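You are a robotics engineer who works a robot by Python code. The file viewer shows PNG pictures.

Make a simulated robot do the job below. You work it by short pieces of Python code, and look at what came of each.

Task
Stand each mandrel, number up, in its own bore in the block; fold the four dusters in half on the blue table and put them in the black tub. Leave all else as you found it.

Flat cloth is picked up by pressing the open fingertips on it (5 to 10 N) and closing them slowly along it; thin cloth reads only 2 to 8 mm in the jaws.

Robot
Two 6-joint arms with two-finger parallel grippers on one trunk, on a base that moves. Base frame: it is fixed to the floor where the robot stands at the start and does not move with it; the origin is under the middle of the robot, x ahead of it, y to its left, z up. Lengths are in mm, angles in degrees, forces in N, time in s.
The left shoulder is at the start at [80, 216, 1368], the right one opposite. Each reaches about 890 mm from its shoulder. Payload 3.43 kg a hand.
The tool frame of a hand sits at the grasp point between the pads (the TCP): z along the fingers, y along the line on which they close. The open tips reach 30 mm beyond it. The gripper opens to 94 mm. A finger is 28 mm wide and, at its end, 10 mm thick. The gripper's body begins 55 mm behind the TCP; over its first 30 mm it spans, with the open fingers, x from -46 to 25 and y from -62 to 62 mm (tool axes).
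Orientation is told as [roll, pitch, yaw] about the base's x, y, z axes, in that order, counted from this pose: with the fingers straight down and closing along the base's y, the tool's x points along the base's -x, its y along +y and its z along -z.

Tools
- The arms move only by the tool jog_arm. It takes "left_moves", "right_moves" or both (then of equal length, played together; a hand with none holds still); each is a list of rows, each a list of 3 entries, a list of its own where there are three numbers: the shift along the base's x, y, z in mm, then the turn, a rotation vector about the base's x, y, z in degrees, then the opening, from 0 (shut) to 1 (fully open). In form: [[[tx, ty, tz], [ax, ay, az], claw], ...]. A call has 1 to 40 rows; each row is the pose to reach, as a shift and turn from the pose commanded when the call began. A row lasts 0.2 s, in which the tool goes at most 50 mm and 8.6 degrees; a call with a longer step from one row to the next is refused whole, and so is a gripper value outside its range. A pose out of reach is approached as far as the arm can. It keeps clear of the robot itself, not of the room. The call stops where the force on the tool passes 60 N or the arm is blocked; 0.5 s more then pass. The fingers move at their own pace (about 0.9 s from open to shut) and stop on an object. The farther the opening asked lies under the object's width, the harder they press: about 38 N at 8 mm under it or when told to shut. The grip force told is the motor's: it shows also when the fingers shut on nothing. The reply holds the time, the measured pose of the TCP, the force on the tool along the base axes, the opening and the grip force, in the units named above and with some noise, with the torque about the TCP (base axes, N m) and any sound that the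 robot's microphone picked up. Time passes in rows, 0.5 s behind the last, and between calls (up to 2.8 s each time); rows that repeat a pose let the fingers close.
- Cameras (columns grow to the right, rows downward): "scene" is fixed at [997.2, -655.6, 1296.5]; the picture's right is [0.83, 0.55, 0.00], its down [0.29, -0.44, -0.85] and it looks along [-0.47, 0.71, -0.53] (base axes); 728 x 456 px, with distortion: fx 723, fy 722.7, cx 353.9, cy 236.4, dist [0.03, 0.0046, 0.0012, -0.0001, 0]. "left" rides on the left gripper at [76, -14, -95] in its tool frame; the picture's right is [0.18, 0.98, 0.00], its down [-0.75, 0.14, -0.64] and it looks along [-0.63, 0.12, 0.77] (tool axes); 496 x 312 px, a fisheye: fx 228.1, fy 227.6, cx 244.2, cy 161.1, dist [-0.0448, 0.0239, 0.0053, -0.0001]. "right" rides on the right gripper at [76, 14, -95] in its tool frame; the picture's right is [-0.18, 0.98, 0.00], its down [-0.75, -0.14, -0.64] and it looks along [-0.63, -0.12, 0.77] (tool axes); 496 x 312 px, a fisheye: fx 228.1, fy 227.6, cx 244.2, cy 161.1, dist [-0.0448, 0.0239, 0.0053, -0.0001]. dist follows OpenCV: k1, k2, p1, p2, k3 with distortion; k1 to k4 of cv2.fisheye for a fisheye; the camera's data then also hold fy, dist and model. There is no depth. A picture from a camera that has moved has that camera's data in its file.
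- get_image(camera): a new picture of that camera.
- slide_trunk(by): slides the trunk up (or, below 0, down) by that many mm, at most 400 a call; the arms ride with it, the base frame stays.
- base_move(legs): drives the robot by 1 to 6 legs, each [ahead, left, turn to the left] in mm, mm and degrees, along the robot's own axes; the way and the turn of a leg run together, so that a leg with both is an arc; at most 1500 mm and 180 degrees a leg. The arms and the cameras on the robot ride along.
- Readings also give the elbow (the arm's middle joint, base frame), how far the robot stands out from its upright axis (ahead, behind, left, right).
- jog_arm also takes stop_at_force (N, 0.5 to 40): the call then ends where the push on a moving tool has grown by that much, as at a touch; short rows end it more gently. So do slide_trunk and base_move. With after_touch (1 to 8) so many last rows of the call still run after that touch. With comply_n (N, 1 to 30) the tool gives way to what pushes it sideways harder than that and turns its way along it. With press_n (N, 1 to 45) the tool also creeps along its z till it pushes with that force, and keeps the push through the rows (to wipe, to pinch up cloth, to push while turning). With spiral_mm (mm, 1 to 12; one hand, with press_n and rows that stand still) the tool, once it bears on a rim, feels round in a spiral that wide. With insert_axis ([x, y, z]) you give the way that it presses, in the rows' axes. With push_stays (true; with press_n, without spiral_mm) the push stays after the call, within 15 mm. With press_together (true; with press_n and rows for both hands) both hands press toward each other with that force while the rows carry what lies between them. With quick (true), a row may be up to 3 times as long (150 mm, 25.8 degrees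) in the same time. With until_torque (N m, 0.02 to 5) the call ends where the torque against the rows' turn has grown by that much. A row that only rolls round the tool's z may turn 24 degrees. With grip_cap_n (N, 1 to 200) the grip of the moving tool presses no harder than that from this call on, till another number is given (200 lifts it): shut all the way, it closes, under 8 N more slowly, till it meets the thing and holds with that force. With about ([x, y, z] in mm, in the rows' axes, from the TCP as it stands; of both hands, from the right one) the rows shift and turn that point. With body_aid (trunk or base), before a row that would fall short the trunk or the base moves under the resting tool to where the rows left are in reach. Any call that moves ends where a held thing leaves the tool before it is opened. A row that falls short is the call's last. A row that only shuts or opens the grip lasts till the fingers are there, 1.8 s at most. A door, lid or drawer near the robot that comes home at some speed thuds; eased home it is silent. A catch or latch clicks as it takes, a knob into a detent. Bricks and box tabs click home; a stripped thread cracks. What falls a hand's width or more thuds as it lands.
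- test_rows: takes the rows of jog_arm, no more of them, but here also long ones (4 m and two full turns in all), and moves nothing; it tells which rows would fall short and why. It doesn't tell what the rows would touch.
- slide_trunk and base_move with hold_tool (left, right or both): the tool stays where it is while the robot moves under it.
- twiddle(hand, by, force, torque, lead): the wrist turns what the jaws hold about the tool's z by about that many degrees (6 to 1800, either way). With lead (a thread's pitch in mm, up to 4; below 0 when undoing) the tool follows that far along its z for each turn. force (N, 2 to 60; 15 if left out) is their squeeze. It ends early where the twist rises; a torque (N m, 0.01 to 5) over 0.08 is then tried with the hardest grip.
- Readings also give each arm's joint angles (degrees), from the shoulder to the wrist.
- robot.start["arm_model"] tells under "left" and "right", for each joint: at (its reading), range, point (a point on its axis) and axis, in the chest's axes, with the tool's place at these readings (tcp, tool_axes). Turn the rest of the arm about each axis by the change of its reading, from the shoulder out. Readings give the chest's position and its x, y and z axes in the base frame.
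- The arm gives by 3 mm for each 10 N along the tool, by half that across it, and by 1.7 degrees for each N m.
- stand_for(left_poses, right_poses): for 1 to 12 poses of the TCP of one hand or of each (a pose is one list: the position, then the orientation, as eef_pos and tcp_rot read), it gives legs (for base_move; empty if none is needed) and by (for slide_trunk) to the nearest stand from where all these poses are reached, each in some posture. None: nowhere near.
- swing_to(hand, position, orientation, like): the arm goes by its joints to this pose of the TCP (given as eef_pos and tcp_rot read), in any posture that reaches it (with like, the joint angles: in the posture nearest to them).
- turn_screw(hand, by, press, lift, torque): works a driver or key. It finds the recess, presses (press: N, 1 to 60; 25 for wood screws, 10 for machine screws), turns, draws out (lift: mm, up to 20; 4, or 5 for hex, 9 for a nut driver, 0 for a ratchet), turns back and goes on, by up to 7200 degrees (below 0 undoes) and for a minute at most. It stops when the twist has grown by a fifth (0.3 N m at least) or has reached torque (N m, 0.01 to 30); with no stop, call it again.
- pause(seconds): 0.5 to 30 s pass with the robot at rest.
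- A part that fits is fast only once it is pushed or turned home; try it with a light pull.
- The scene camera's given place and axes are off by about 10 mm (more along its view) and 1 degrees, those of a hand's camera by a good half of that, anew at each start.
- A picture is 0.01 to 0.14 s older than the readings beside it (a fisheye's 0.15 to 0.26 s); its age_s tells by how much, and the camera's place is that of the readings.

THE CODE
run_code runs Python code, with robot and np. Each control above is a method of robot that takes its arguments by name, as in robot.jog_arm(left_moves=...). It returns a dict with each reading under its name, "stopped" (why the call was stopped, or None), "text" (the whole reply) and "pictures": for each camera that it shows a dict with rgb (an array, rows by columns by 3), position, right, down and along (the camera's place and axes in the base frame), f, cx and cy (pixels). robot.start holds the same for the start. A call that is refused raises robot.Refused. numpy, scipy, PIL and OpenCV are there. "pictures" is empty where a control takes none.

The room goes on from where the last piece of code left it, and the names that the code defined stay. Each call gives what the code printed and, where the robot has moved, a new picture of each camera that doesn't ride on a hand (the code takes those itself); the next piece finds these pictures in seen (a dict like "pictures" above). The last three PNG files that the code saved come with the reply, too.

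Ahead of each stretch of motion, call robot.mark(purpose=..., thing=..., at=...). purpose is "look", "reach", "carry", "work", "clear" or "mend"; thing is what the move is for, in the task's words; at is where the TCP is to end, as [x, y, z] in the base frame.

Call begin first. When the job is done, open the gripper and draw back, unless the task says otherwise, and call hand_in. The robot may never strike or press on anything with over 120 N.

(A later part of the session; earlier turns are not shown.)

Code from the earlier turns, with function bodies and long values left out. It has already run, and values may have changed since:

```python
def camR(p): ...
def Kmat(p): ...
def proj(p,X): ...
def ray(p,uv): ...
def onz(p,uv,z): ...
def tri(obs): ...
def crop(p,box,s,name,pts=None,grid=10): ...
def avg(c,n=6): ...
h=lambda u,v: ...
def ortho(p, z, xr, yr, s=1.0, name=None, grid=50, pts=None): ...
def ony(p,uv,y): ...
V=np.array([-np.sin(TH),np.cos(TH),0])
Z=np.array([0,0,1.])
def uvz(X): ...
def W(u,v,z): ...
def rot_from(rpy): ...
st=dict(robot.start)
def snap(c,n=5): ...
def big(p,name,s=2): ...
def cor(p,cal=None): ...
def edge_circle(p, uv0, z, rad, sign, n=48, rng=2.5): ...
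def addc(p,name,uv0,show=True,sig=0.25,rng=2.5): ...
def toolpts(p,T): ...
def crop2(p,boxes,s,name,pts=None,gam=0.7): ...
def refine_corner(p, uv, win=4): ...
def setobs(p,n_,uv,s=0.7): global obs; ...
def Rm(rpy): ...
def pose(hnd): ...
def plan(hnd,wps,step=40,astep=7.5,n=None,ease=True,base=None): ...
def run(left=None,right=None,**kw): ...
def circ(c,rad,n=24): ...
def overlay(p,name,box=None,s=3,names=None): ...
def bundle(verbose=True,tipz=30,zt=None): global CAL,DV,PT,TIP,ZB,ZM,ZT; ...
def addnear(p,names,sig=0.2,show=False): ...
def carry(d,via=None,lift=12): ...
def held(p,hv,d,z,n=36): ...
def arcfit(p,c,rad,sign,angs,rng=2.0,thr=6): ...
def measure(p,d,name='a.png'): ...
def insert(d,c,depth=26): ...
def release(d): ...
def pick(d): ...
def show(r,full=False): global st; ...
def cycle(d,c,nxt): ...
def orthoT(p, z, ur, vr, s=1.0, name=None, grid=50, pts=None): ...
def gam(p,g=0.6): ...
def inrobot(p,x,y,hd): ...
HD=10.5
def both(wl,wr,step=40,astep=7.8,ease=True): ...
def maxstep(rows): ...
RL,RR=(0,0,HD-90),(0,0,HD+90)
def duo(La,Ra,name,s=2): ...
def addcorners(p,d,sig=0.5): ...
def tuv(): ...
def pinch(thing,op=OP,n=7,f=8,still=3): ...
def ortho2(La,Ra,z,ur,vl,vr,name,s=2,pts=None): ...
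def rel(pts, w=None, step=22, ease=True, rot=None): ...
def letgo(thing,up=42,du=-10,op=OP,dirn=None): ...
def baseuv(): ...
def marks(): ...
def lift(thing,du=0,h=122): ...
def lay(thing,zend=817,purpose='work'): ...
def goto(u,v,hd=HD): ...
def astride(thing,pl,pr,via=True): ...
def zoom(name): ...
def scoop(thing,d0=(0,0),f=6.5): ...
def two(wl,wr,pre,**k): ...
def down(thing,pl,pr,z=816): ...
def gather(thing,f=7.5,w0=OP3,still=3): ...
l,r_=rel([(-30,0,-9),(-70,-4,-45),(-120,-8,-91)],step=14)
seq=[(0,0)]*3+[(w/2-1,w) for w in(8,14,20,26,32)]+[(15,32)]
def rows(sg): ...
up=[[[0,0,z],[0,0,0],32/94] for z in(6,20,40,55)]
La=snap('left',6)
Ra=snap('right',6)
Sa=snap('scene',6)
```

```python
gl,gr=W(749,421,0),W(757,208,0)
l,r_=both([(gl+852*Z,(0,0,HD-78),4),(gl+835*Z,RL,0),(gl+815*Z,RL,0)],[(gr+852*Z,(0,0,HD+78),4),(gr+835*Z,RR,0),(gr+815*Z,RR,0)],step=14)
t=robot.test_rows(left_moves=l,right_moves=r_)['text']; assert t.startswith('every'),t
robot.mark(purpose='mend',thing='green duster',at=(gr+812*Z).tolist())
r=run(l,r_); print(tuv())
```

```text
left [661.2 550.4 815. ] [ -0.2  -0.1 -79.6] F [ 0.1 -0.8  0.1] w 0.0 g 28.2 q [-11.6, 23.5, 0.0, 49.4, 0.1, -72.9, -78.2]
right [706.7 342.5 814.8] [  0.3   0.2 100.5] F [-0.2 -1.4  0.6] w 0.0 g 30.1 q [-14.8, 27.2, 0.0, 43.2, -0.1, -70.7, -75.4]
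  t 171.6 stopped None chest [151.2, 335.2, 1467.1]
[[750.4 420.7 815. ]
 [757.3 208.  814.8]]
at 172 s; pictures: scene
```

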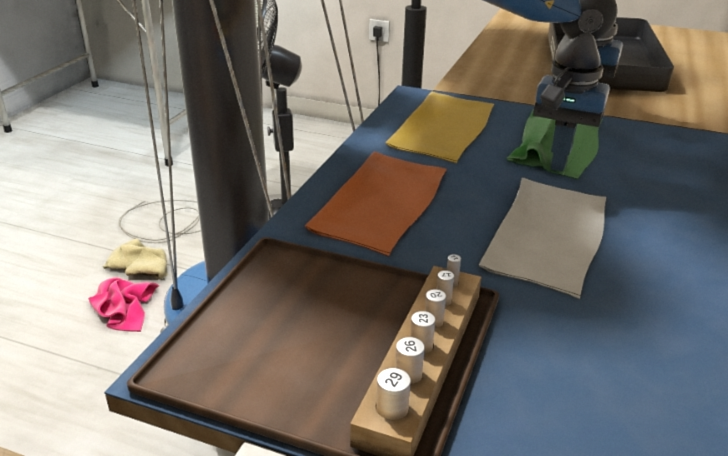

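```python
La=snap('left',5);Ra=snap('right',5); duo(La,Ra,'b.png',1.6)
ortho2(La,Ra,ZT+4,(650,850),(320,470),(160,310),'a.png',4,list(tuv()))
```

```text
at 172 s; pictures: b.png, a.png
```

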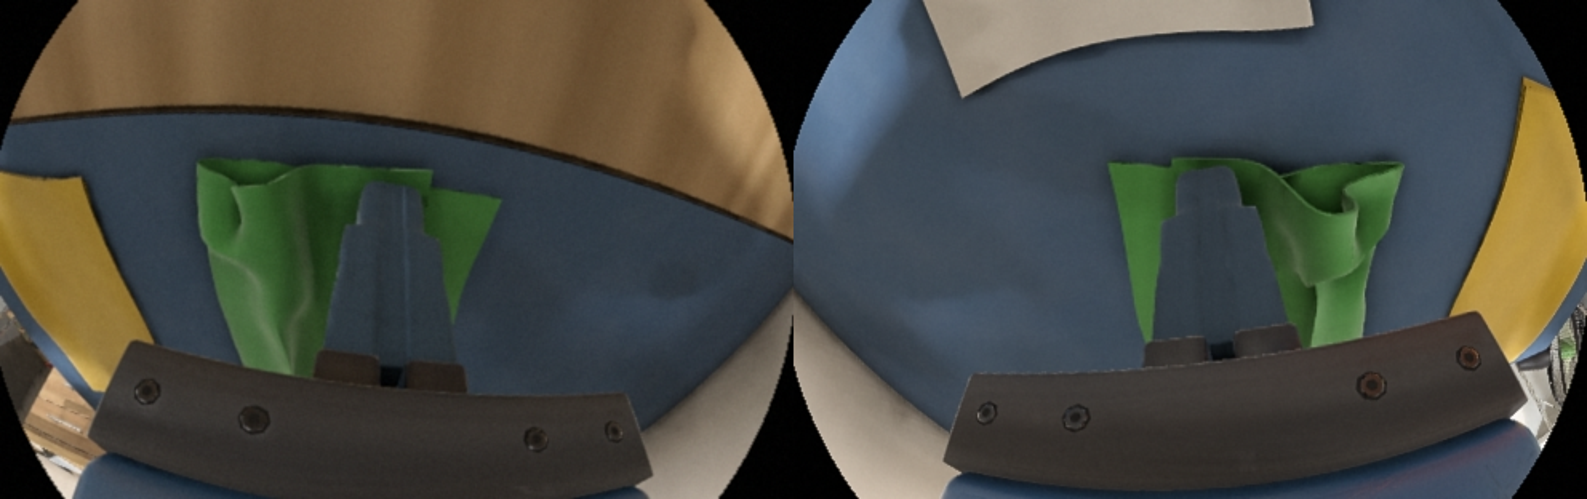

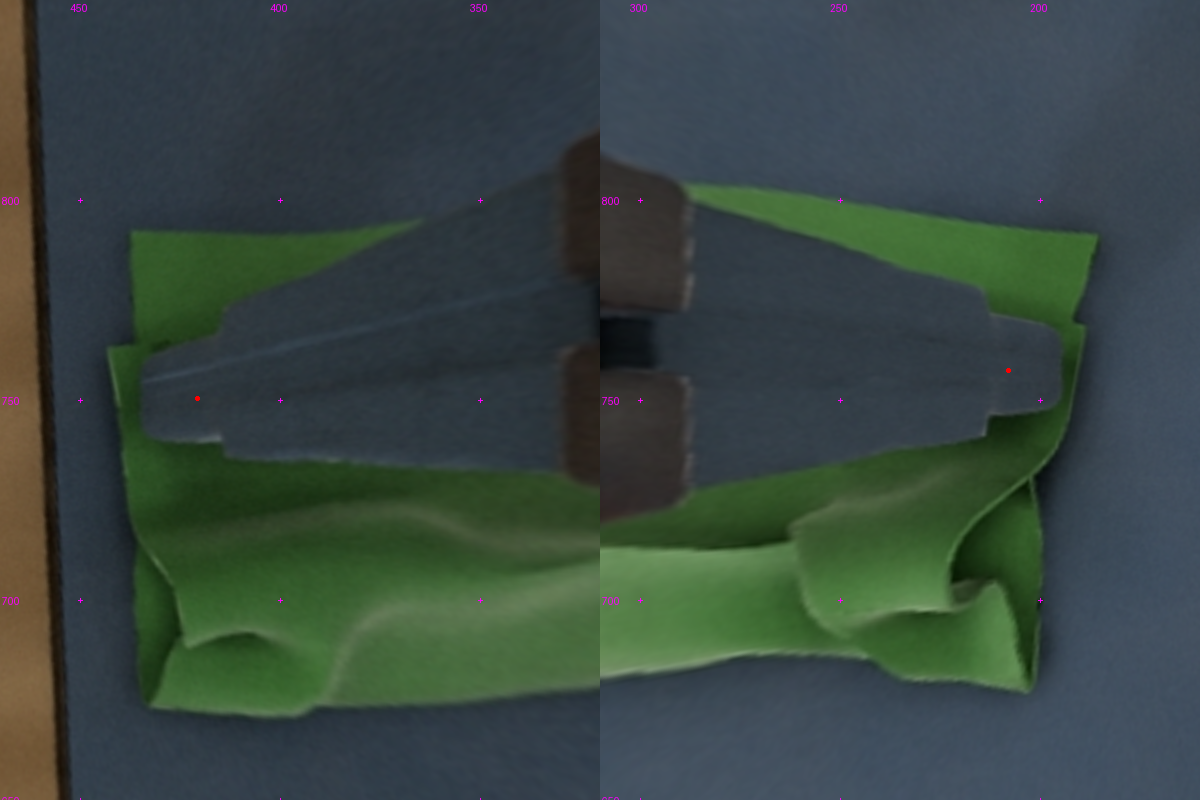

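```python
robot.mark(purpose='mend',thing='green duster',at=(pose('right')[0]+W(84,-2,-3)).tolist())
show(robot.slide_trunk(by=-105,hold_tool='both')); print(tuv())
def drag(dl,dr,f=5,n=10,still=4,w=0.):
    ts=np.r_[[0]*still,np.arange(1,n+1)/n,1]
    l=[[(t*W(*dl,0)).tolist(),[0,0,0],w] for t in ts]; r_=[[(t*W(*dr,0)).tolist(),[0,0,0],w] for t in ts]
    t=robot.test_rows(left_moves=l,right_moves=r_)['text']; assert t.startswith('every'),t
    r=run(l,r_,press_n=f); print(tuv()); return r
assert not st['stopped']
r=drag((88,0),(84,-3))
La=snap('left',5);Ra=snap('right',5); duo(La,Ra,'b.png',1.6)
ortho2(La,Ra,ZT+4,(660,890),(320,470),(160,310),'a.png',4,list(tuv()))
Sa=snap('scene',6); crop(gam(Sa,.8),(470,60,680,220),6,'c.png')
```

```text
left [660.4 550.6 814.5] [ -0.2   0.  -79.5] F [-0.5 -1.6 -0.2] w 0.0 g 28.0 q [-11.6, 18.6, 0.0, 76.2, 0.1, -94.9, -78.2]
right [706.4 343.3 814.7] [  0.2   0.2 100.5] F [ 0.4 -2.9 -0.9] w 0.0 g 30.1 q [-14.9, 21.3, 0.0, 72.2, -0.1, -93.7, -75.3]
  t 173.9 stopped None chest [150.8, 335.1, 1361.9]
[[749.7 421.  814.5]
 [757.1 208.8 814.7]]
left [745.2 565.6 811.3] [ -0.2  -0.1 -79.5] F [-2.1 -1.   4. ] w 0.0 g 28.3 q [-9.8, 36.8, 0.0, 45.6, 0.1, -82.7, -80.0]
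right [788.8 355.1 811.8] [  0.1  -0.1 100.6] F [-3.4 -2.   3. ] w 0.0 g 29.4 q [-12.3, 39.7, 0.0, 40.4, 0.2, -80.3, -78.0]
  t 177.1 stopped None chest [148.6, 334.7, 1361.9]
[[835.8 420.3 811.3]
 [840.3 205.4 811.8]]
at 177 s; pictures: scene, b.png, a.png, c.png
```

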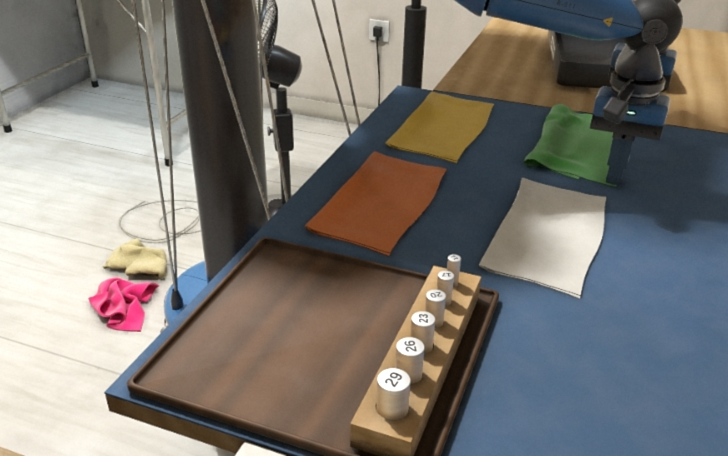

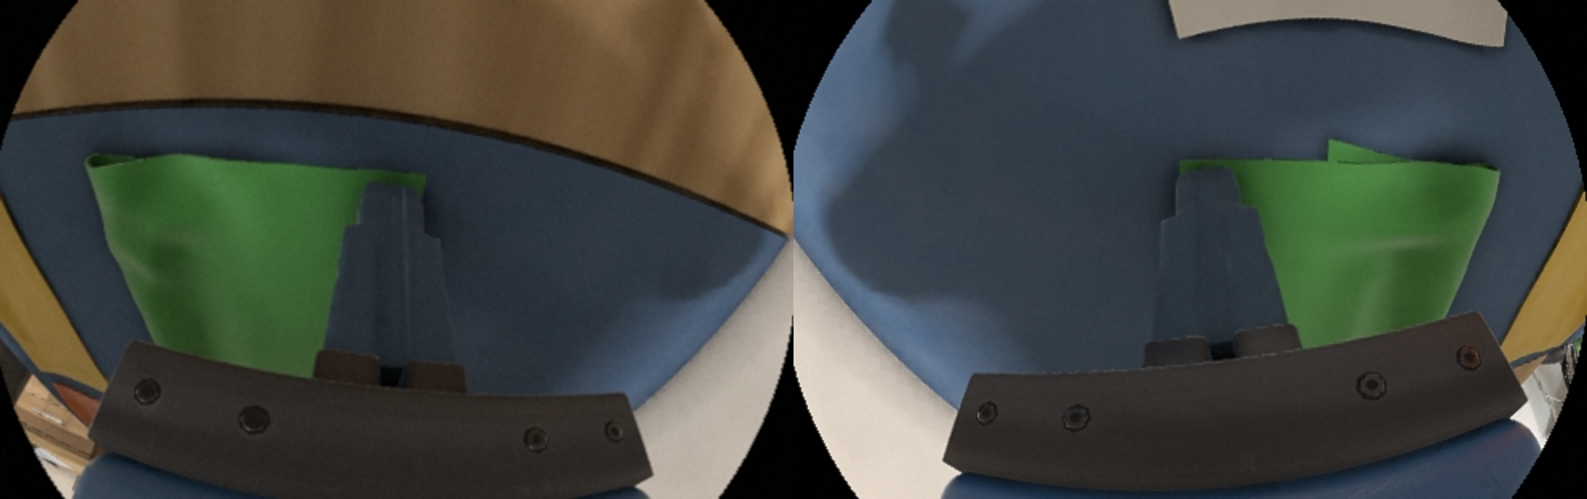

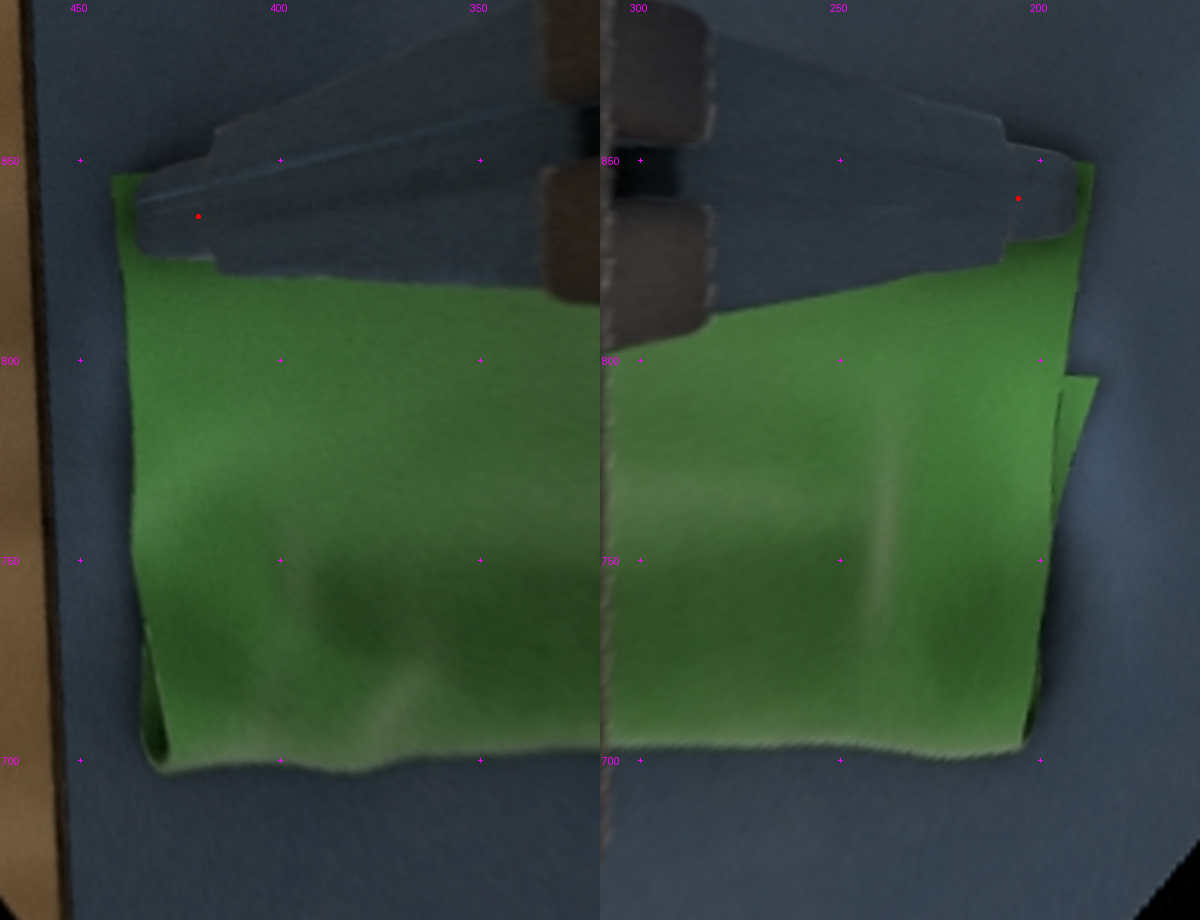

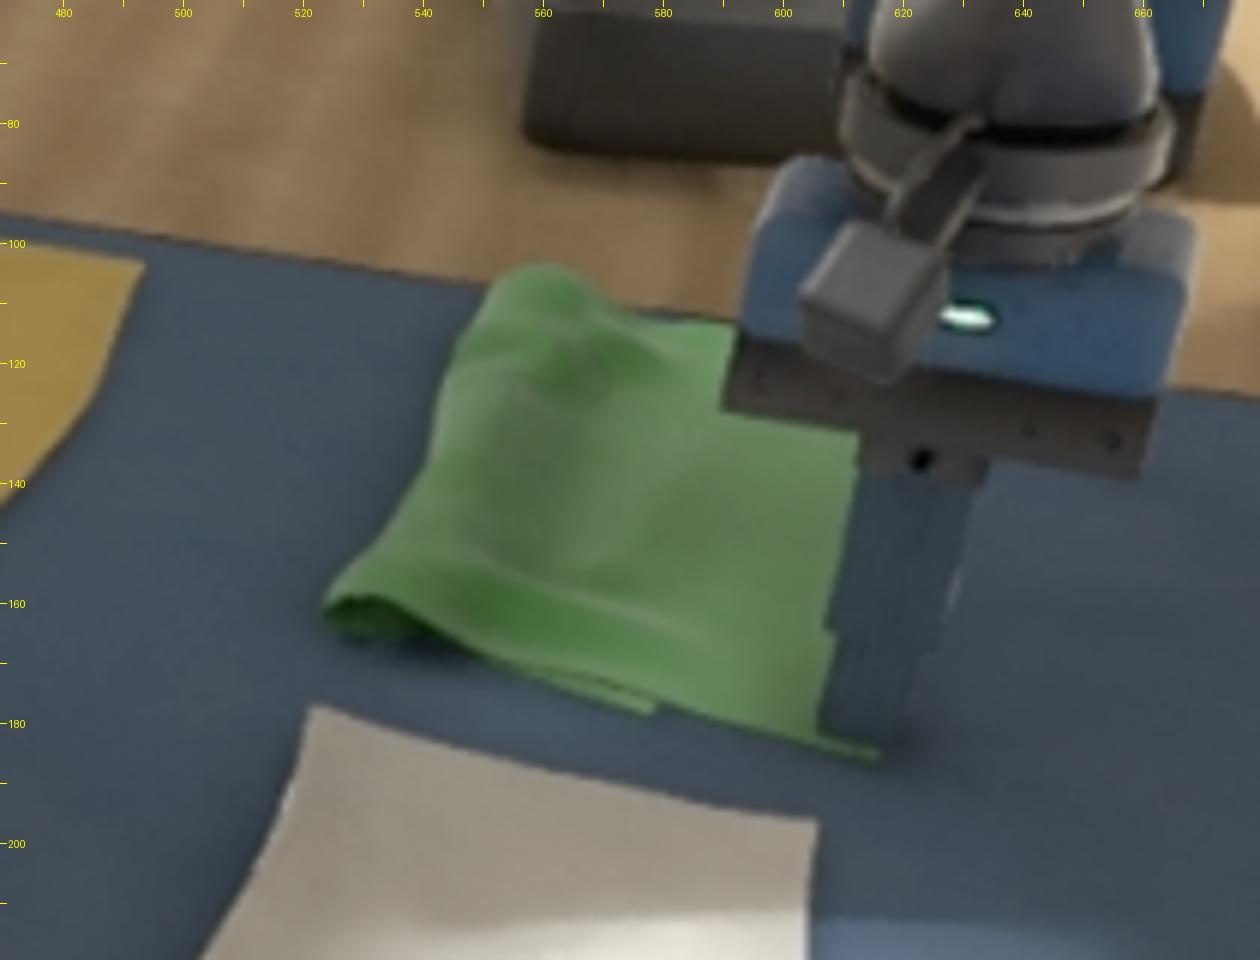

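```python
robot.mark(purpose='mend',thing='green duster',at=(pose('right')[0]+W(13,0,0)).tolist())
r=drag((15,0),(13,0),n=2,still=1)
OP4=40
pl,pr=pose('left')[0],pose('right')[0]
gl,gr=W(737,418,0),W(739,214,0)
l,r_=both([(pl+14*Z,None,0),(pl*[1,1,0]*.7+.3*gl+845*Z,None,20),(gl+845*Z,RL,OP4)],[(pr+14*Z,None,0),(pr*[1,1,0]*.7+.3*gr+845*Z,None,20),(gr+845*Z,RR,OP4)],step=22)
robot.mark(purpose='reach',thing='green duster',at=(gr+812*Z).tolist())
r=run(l,r_); print(tuv())
```

```text
left [760.4 568.8 811.3] [ -0.1  -0.1 -79.5] F [-3.3 -0.7  4.2] w 0.0 g 27.7 q [-9.5, 41.4, 0.0, 37.2, 0.1, -78.8, -80.3]
right [801.2 357.7 811.7] [  0.1  -0.1 100.6] F [-1.5 -1.5  4.5] w 0.0 g 29.8 q [-12.1, 44.2, 0.0, 31.9, 0.2, -76.3, -78.2]
  t 178.3 stopped None chest [148.8, 334.7, 1361.8]
[[851.3 420.7 811.3]
 [853.  205.7 811.7]]
left [649.6 545.5 842.5] [  0.3   0.  -79.5] F [-0.8 -0.2 -0.1] w 40.0 g 0.1 q [-12.3, 16.7, 0.0, 84.0, 0.0, -100.3, -77.5]
right [688.6 345.5 842.8] [  0.1   0.1 100.6] F [ 0.5 -2.8 -0.4] w 38.8 g 0.0 q [-16.1, 18.6, 0.0, 81.1, -0.1, -99.9, -74.2]
  t 180.4 stopped None chest [150.3, 334.9, 1361.9]
[[738.1 418.  842.5]
 [740.  214.2 842.8]]
at 180 s; pictures: scene
```

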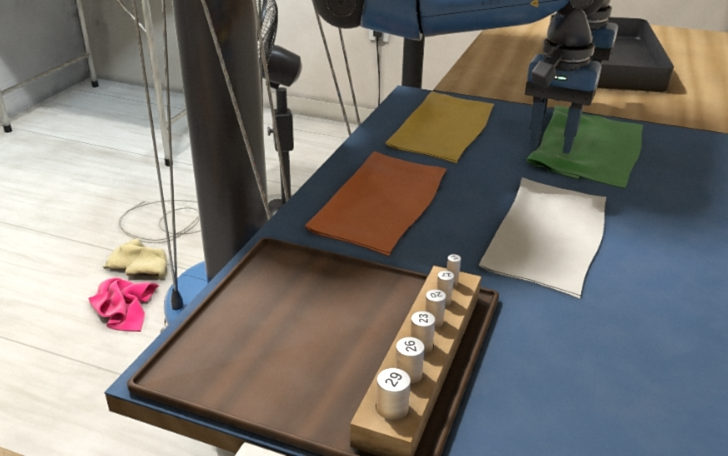

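```python
La=snap('left',6);Ra=snap('right',6); duo(La,Ra,'b.png',1.6)
ortho2(La,Ra,ZT+2.5,(670,900),(320,470),(160,310),'a.png',4,list(tuv()))
Sa=snap('scene',6); crop(gam(Sa,.8),(470,60,680,220),6,'c.png')
```

```text
at 180 s; pictures: b.png, a.png, c.png
```

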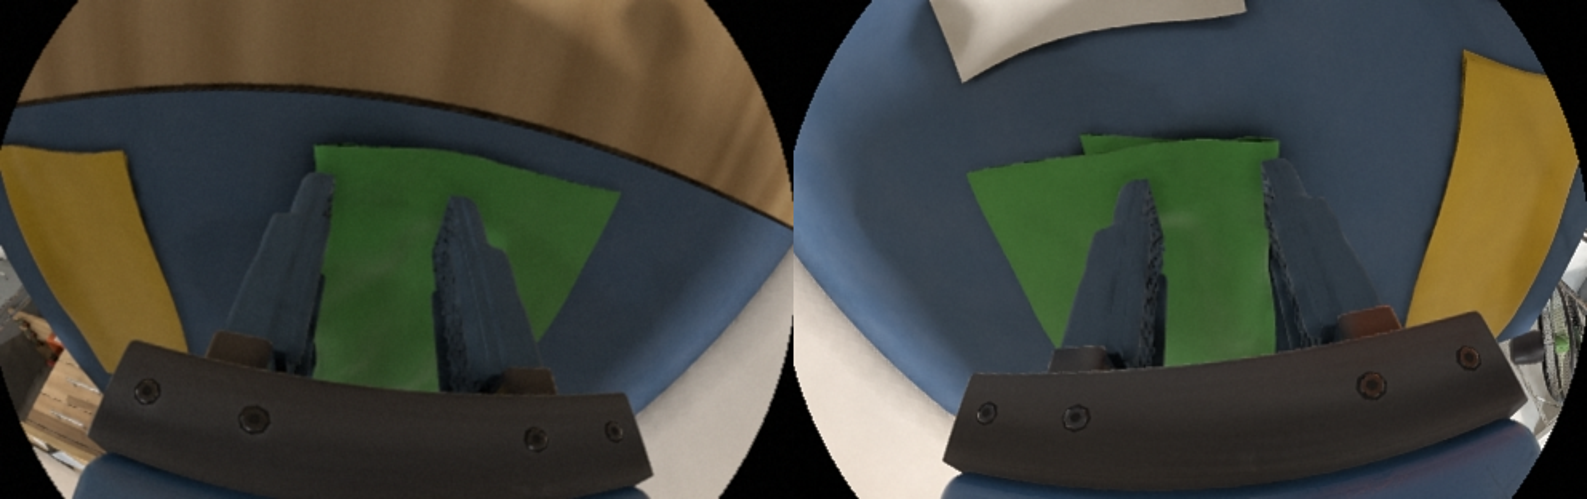

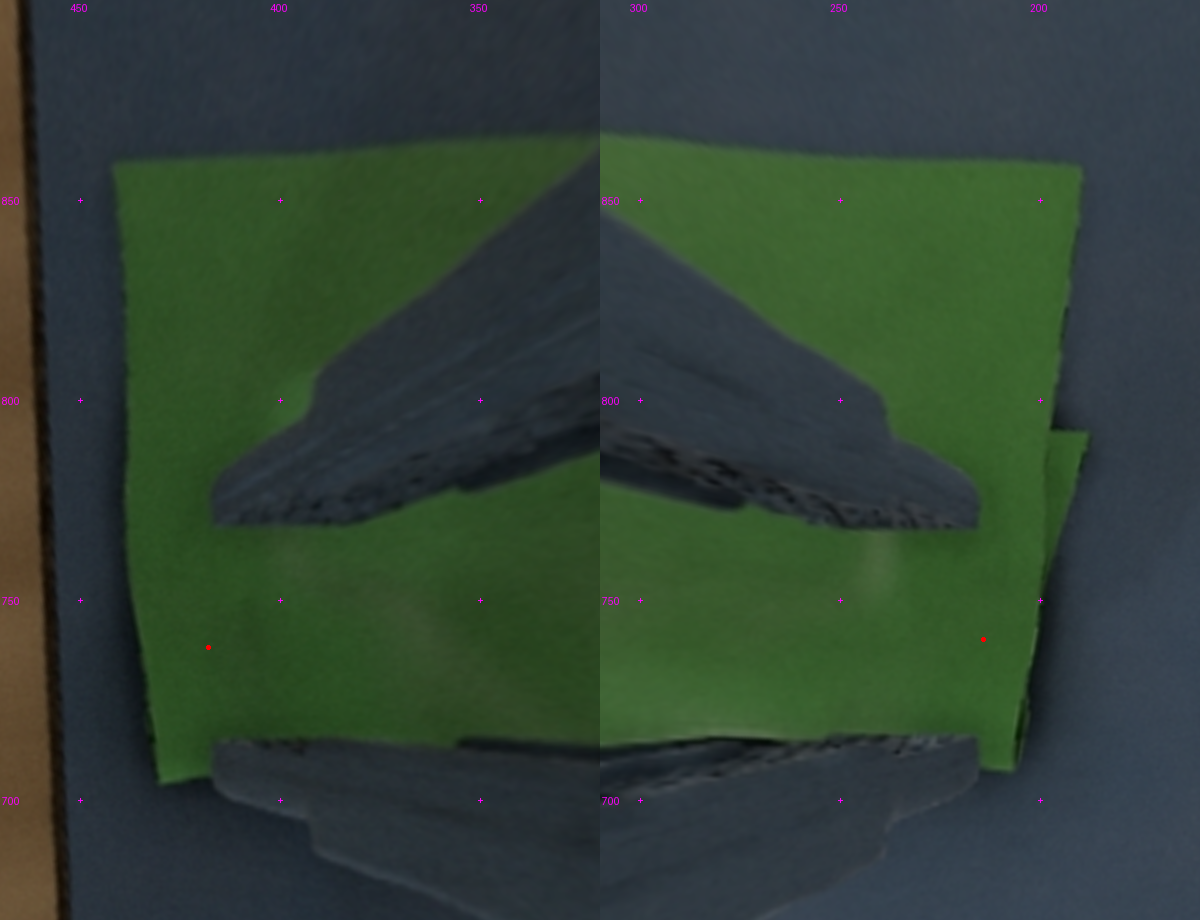

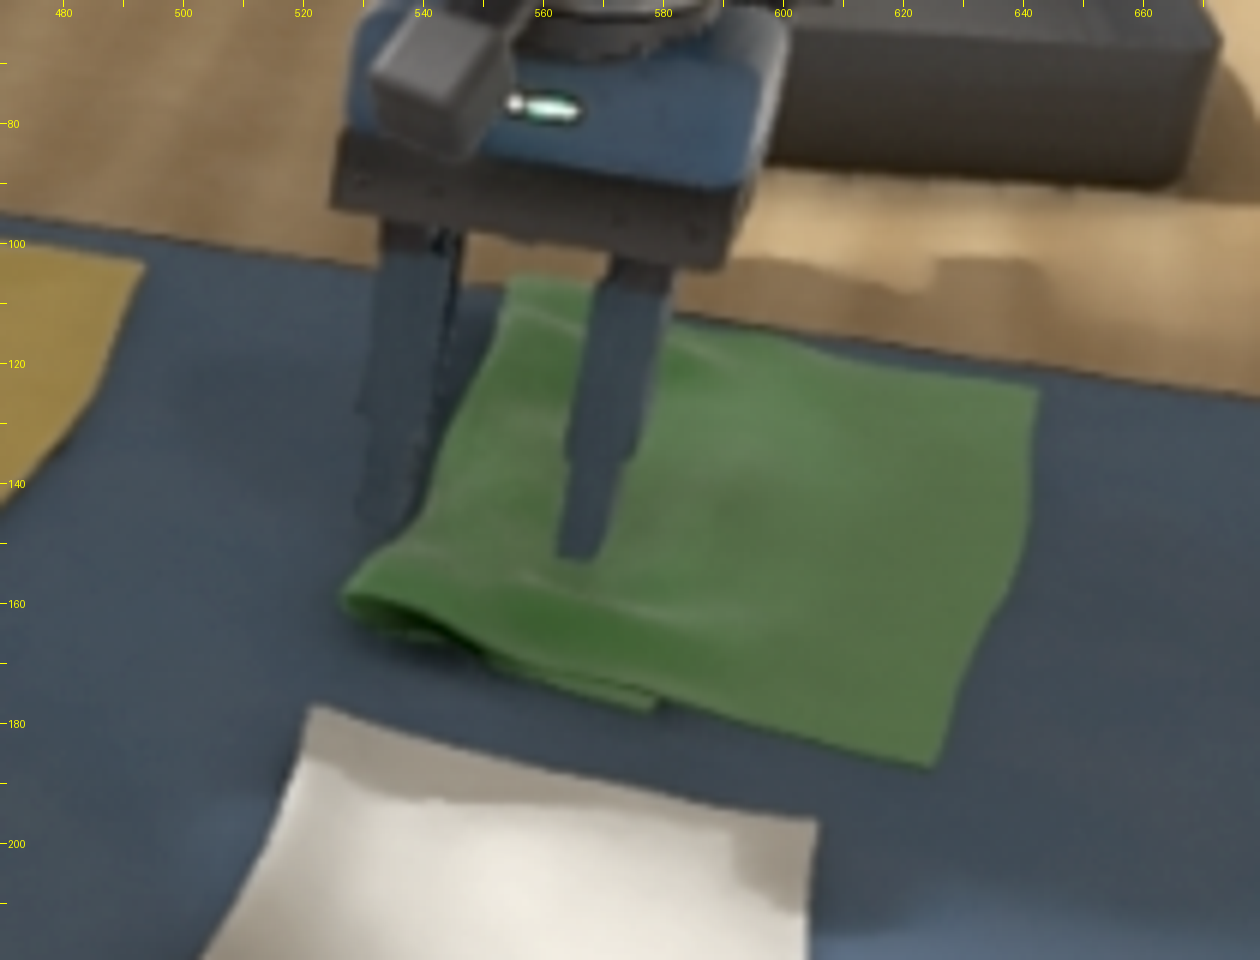

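```python
OP4=36
l,r_=both([(W(735,419,830),RL,OP4),(W(735,419,815),RL,OP4)],[(W(735.5,215,830),RR,OP4),(W(735.5,215,815),RR,OP4)],step=10)
r=run(l,r_); print(tuv())
La=snap('left',3);Ra=snap('right',3); ortho2(La,Ra,ZT+3,(670,880),(320,470),(160,310),'b.png',4,list(tuv()))
r=pinch('green duster',op=OP4,n=6,still=4)
La,Ra=zoom('c.png'); ortho2(La,Ra,ZT+3,(670,880),(320,470),(160,310),'a.png',4,list(tuv()))
```

```text
left [646.4 546.1 814.5] [  0.2   0.  -79.5] F [ 0.6 -0.3  0.5] w 36.0 g 0.1 q [-12.3, 16.0, 0.0, 79.9, 0.0, -95.8, -77.5]
right [684.5 345.  814.9] [ -0.2  -0.1 100.6] F [ 0.7 -2.6  0.6] w 36.0 g 0.0 q [-16.2, 17.6, 0.0, 77.7, 0.0, -95.0, -74.1]
  t 181.7 stopped None chest [150.9, 335.2, 1361.8]
[[735.1 419.2 814.5]
 [735.9 214.5 814.9]]
left [645.4 544.8 812.2] [  0.1   0.  -79.5] F [-1.  -3.1  7.5] w 2.4 g 37.8 q [-12.3, 16.2, 0.0, 79.0, 0.0, -95.2, -77.5]
right [683.2 344.7 812.6] [ -0.3   0.  100.5] F [-3.7 -4.5  8.1] w 2.4 g 38.0 q [-16.3, 17.7, 0.0, 76.9, -0.1, -94.5, -73.9]
  t 185.0 stopped None chest [148.5, 334.1, 1361.9]
{'left_mean force': [-1.42, -1.14, 7.0], 'right_mean force': [-1.91, -2.65, 7.15]}
[[733.9 418.1 812.2]
 [734.6 214.4 812.6]]
at 185 s; pictures: scene, b.png, c.png, a.png
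```

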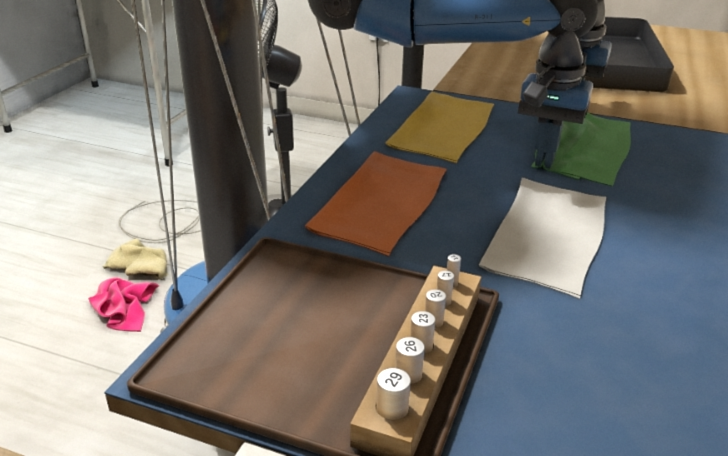

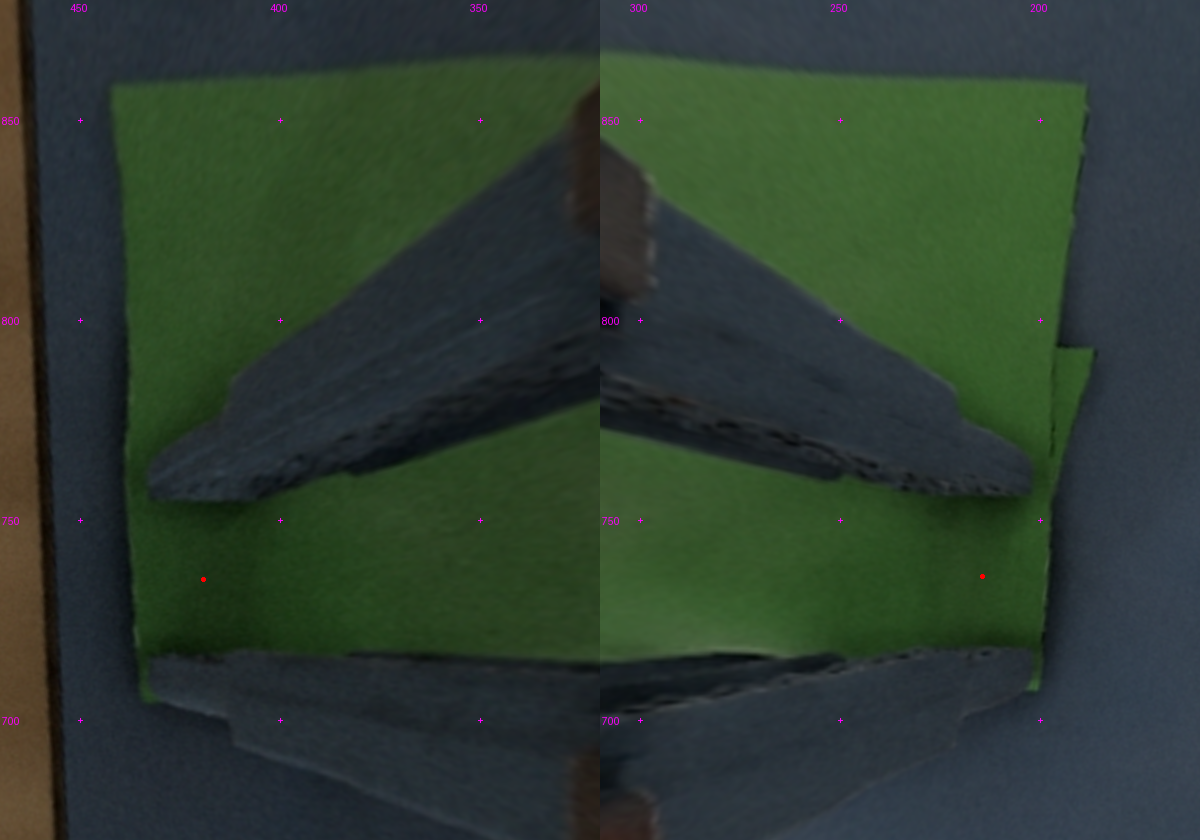

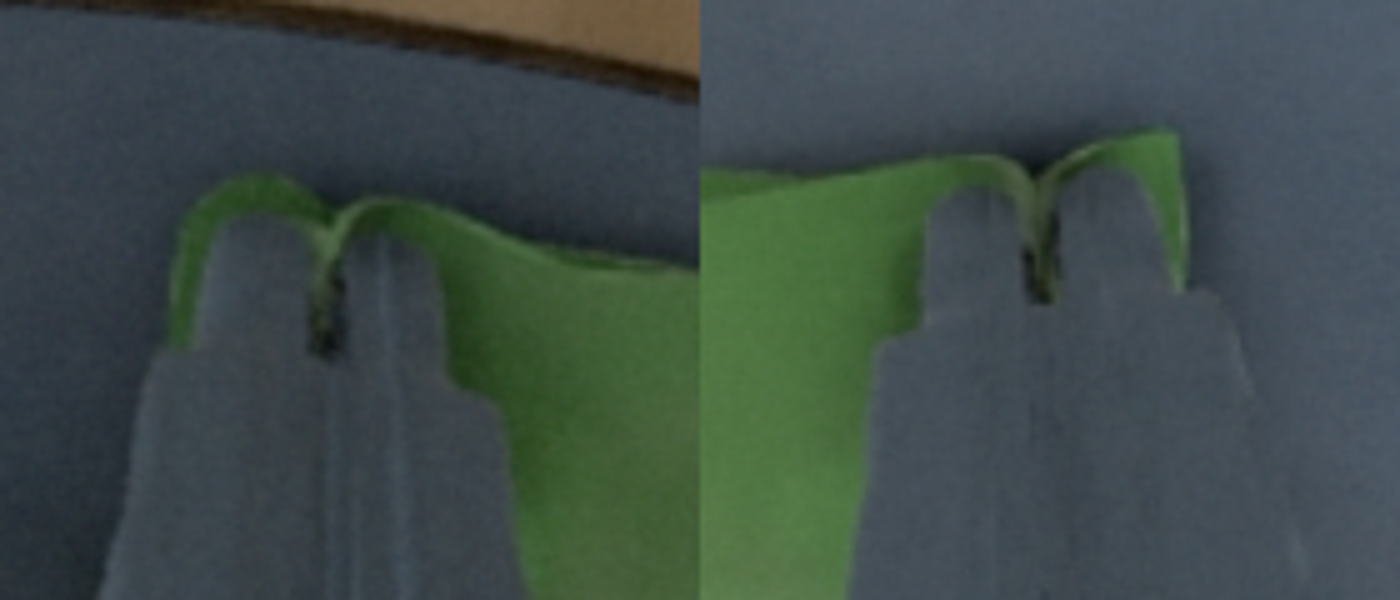

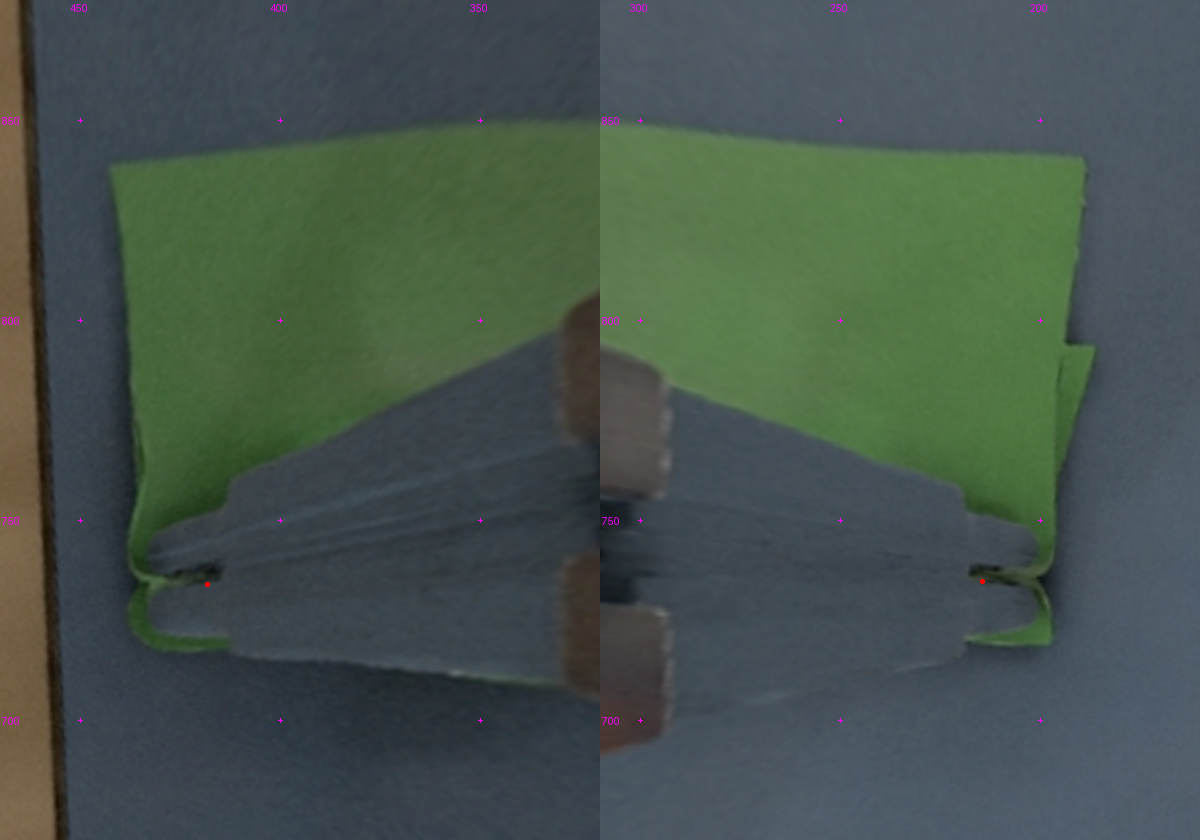

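```python
TA=14.4  # tub's turn against the table
def Wt(c,a,b,z):
    t=np.radians(TA); return W(c[0]+a*np.cos(t)-b*np.sin(t),c[1]+a*np.sin(t)+b*np.cos(t),z)
def to_carry(thing,uc,z=1000,first=40,spread=0):
    T=tuv(); c=T.mean(0); half=np.linalg.norm(T[0,:2]-T[1,:2])/2+spread/2
    a0=np.degrees(np.arctan2(-(T[0,0]-T[1,0]),T[0,1]-T[1,1])); wl=[];wr=[]
    h0=half-spread/2
    for k,zz in ((0,c[2]+first),(.25,(c[2]+first)*.35+.65*z),(.6,z-8),(1,z)):
        if zz<=c[2]+1: continue
        an=np.radians(a0+(TA-a0)*k); cc=W(c[0]+(uc-c[0])*k,c[1],zz); d=(h0 if k==0 else half)*W(-np.sin(an),np.cos(an),0)
        wl.append((cc+d,(0,0,HD-90+TA*k),None)); wr.append((cc-d,(0,0,HD+90+TA*k),None))
    l,r_=both(wl,wr,step=20)
    t=robot.test_rows(left_moves=l,right_moves=r_)['text']; assert t.startswith('every'),t
    robot.mark(purpose='carry',thing=thing,at=wr[-1][0].tolist()); r=run(l,r_); print(tuv()); return r
robot.mark(purpose='carry',thing='green duster',at=(pose('right')[0]+105*Z).tolist())
show(robot.slide_trunk(by=105)); print(tuv())
La=snap('left',2);Ra=snap('right',2); duo(La,Ra,'a.png',1.6)
if not st['stopped']: r=to_carry('green duster',800,first=25,spread=8)
```

```text
left [647.1 546.4 911.9] [  0.    0.1 -79.5] F [-0.6 -0.7 -0.1] w 2.4 g 37.8 q [-12.3, 16.2, 0.0, 78.2, -0.1, -94.5, -77.5]
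right [684.6 345.  912.8] [ -0.2   0.  100.5] F [-0.4 -3.4 -0.8] w 2.4 g 38.0 q [-16.2, 17.6, 0.0, 76.4, 0.0, -93.7, -74.0]
  t 186.8 stopped None chest [151.4, 335.3, 1467.1]
[[735.8 419.3 911.9]
 [736.  214.5 912.8]]
left [ 683.7  553.9 1000.9] [ -0.2   0.  -65.2] F [ 0.4 -1.3 -0.9] w 2.4 g 37.7 q [-11.2, 23.6, 0.0, 83.2, 0.1, -107.0, -64.3]
right [ 773.3  360.8 1001. ] [  0.   -0.2 114.6] F [-1.6 -3.1 -0.2] w 2.4 g 37.7 q [-13.5, 34.0, 0.0, 66.0, 0.2, -100.0, -90.8]
  t 189.4 stopped None chest [150.8, 335.1, 1467.1]
[[ 773.2  420.  1000.9]
 [ 826.1  213.8 1001. ]]
at 190 s; pictures: scene, a.png
```

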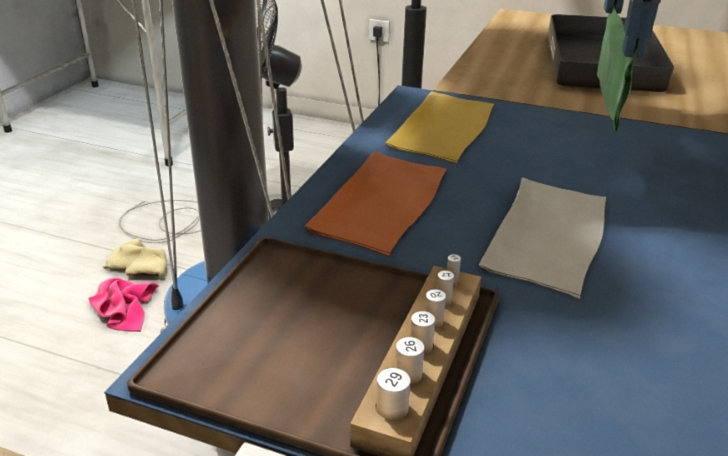

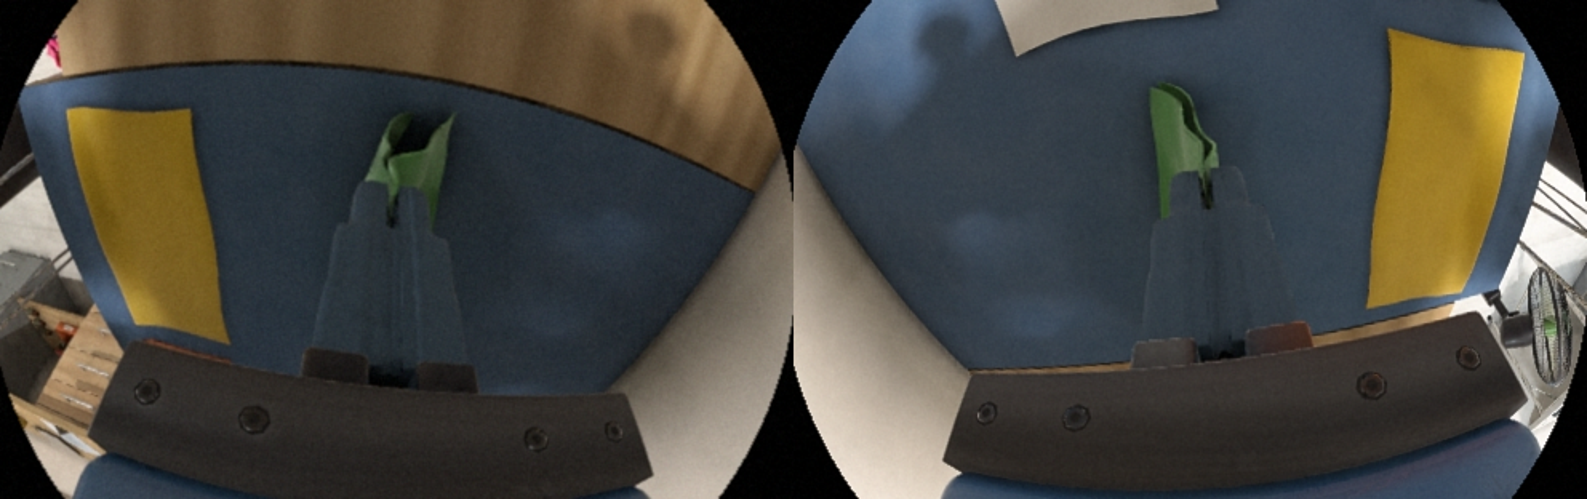

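```python
La=snap('left',4);Ra=snap('right',4); duo(La,Ra,'b.png',1.6)
Sa=snap('scene',5); crop(gam(Sa,.8),(520,0,728,180),5,'c.png')
```

```text
at 190 s; pictures: b.png, c.png
```

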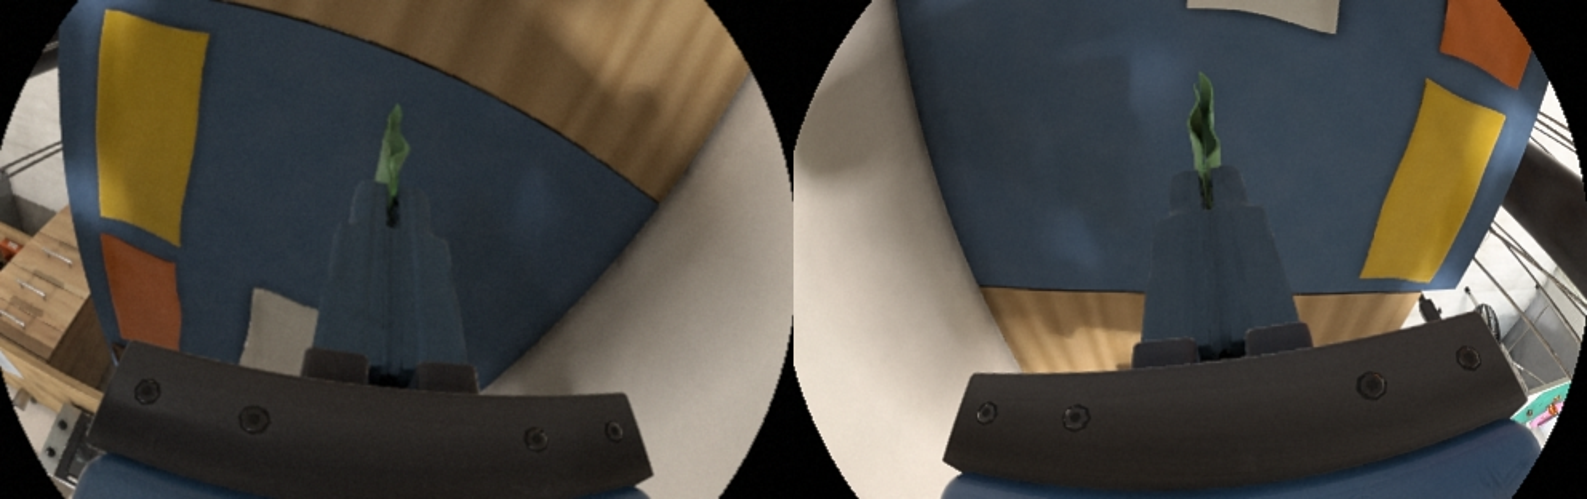

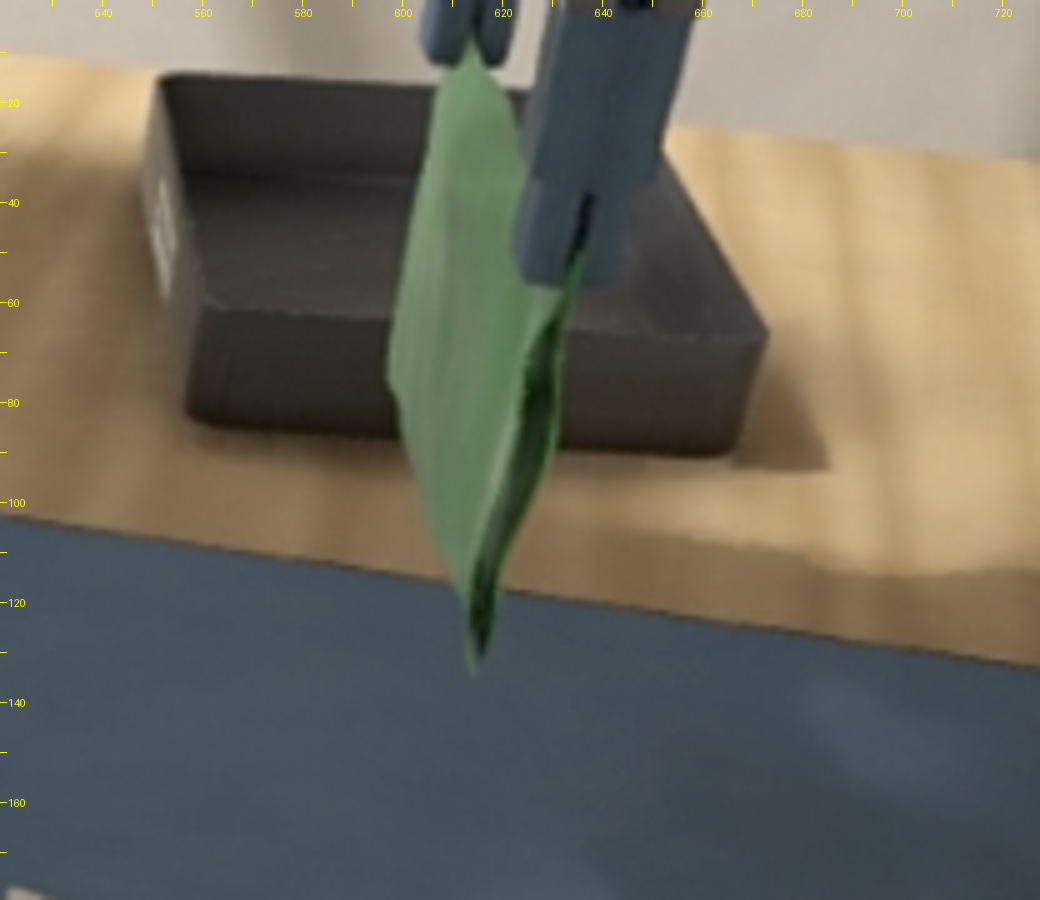

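```python
robot.mark(purpose='carry',thing='green duster',at=W(830,675,1000).tolist())
r=goto(212,768)
```

```text
left [ 605.3  985.7 1000.3] [ -0.2   0.  -65.2] F [ 1.7 -1.3 -1.5] w 2.4 g 37.6 q [-11.2, 23.5, 0.0, 83.2, 0.1, -106.9, -64.3]
right [ 695.4  792.9 1000.7] [  0.   -0.2 114.6] F [-0.4 -2.7 -0.8] w 2.4 g 38.3 q [-13.4, 34.0, 0.0, 66.0, 0.2, -100.0, -90.8]
  t 198.9 stopped stopped in leg 1: the robot was blocked (base on something outside, left, 0.27 m up); the commanded pose is now the measured one chest [72.9, 767.2, 1467.1]
{'stops so far': 1}
base [211.2 739.4  10.6] hands [[ 774.8  858.9 1000.3]
 [ 828.3  652.9 1000.7]]
at 199 s; pictures: scene
```

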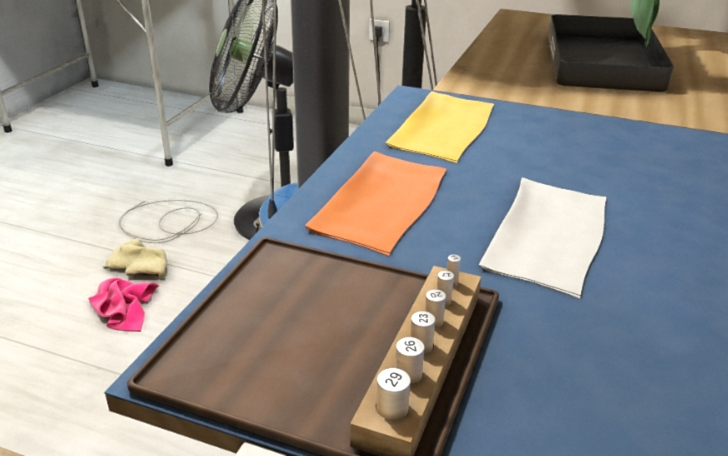

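```python
La=snap('left',6);Ra=snap('right',6); Sa=snap('scene',5)
for p in(La,Ra): p['rgb']=gam(p,.7)
duo(La,Ra,'b.png',1.6)
ortho2(La,Ra,830,(580,940),(700,1000),(520,820),'a.png',2.2,list(tuv()))
ortho2(La,Ra,783,(580,940),(700,1000),(520,820),'c.png',2.2,list(tuv()))
print(La['position'],uvz([La['position'],Ra['position']]))
```

```text
[ 561.2 1049.1 1093.3] [[ 743.   929.3 1093.3]
 [ 833.6  575.2 1095.1]]
at 200 s; pictures: b.png, a.png, c.png
```

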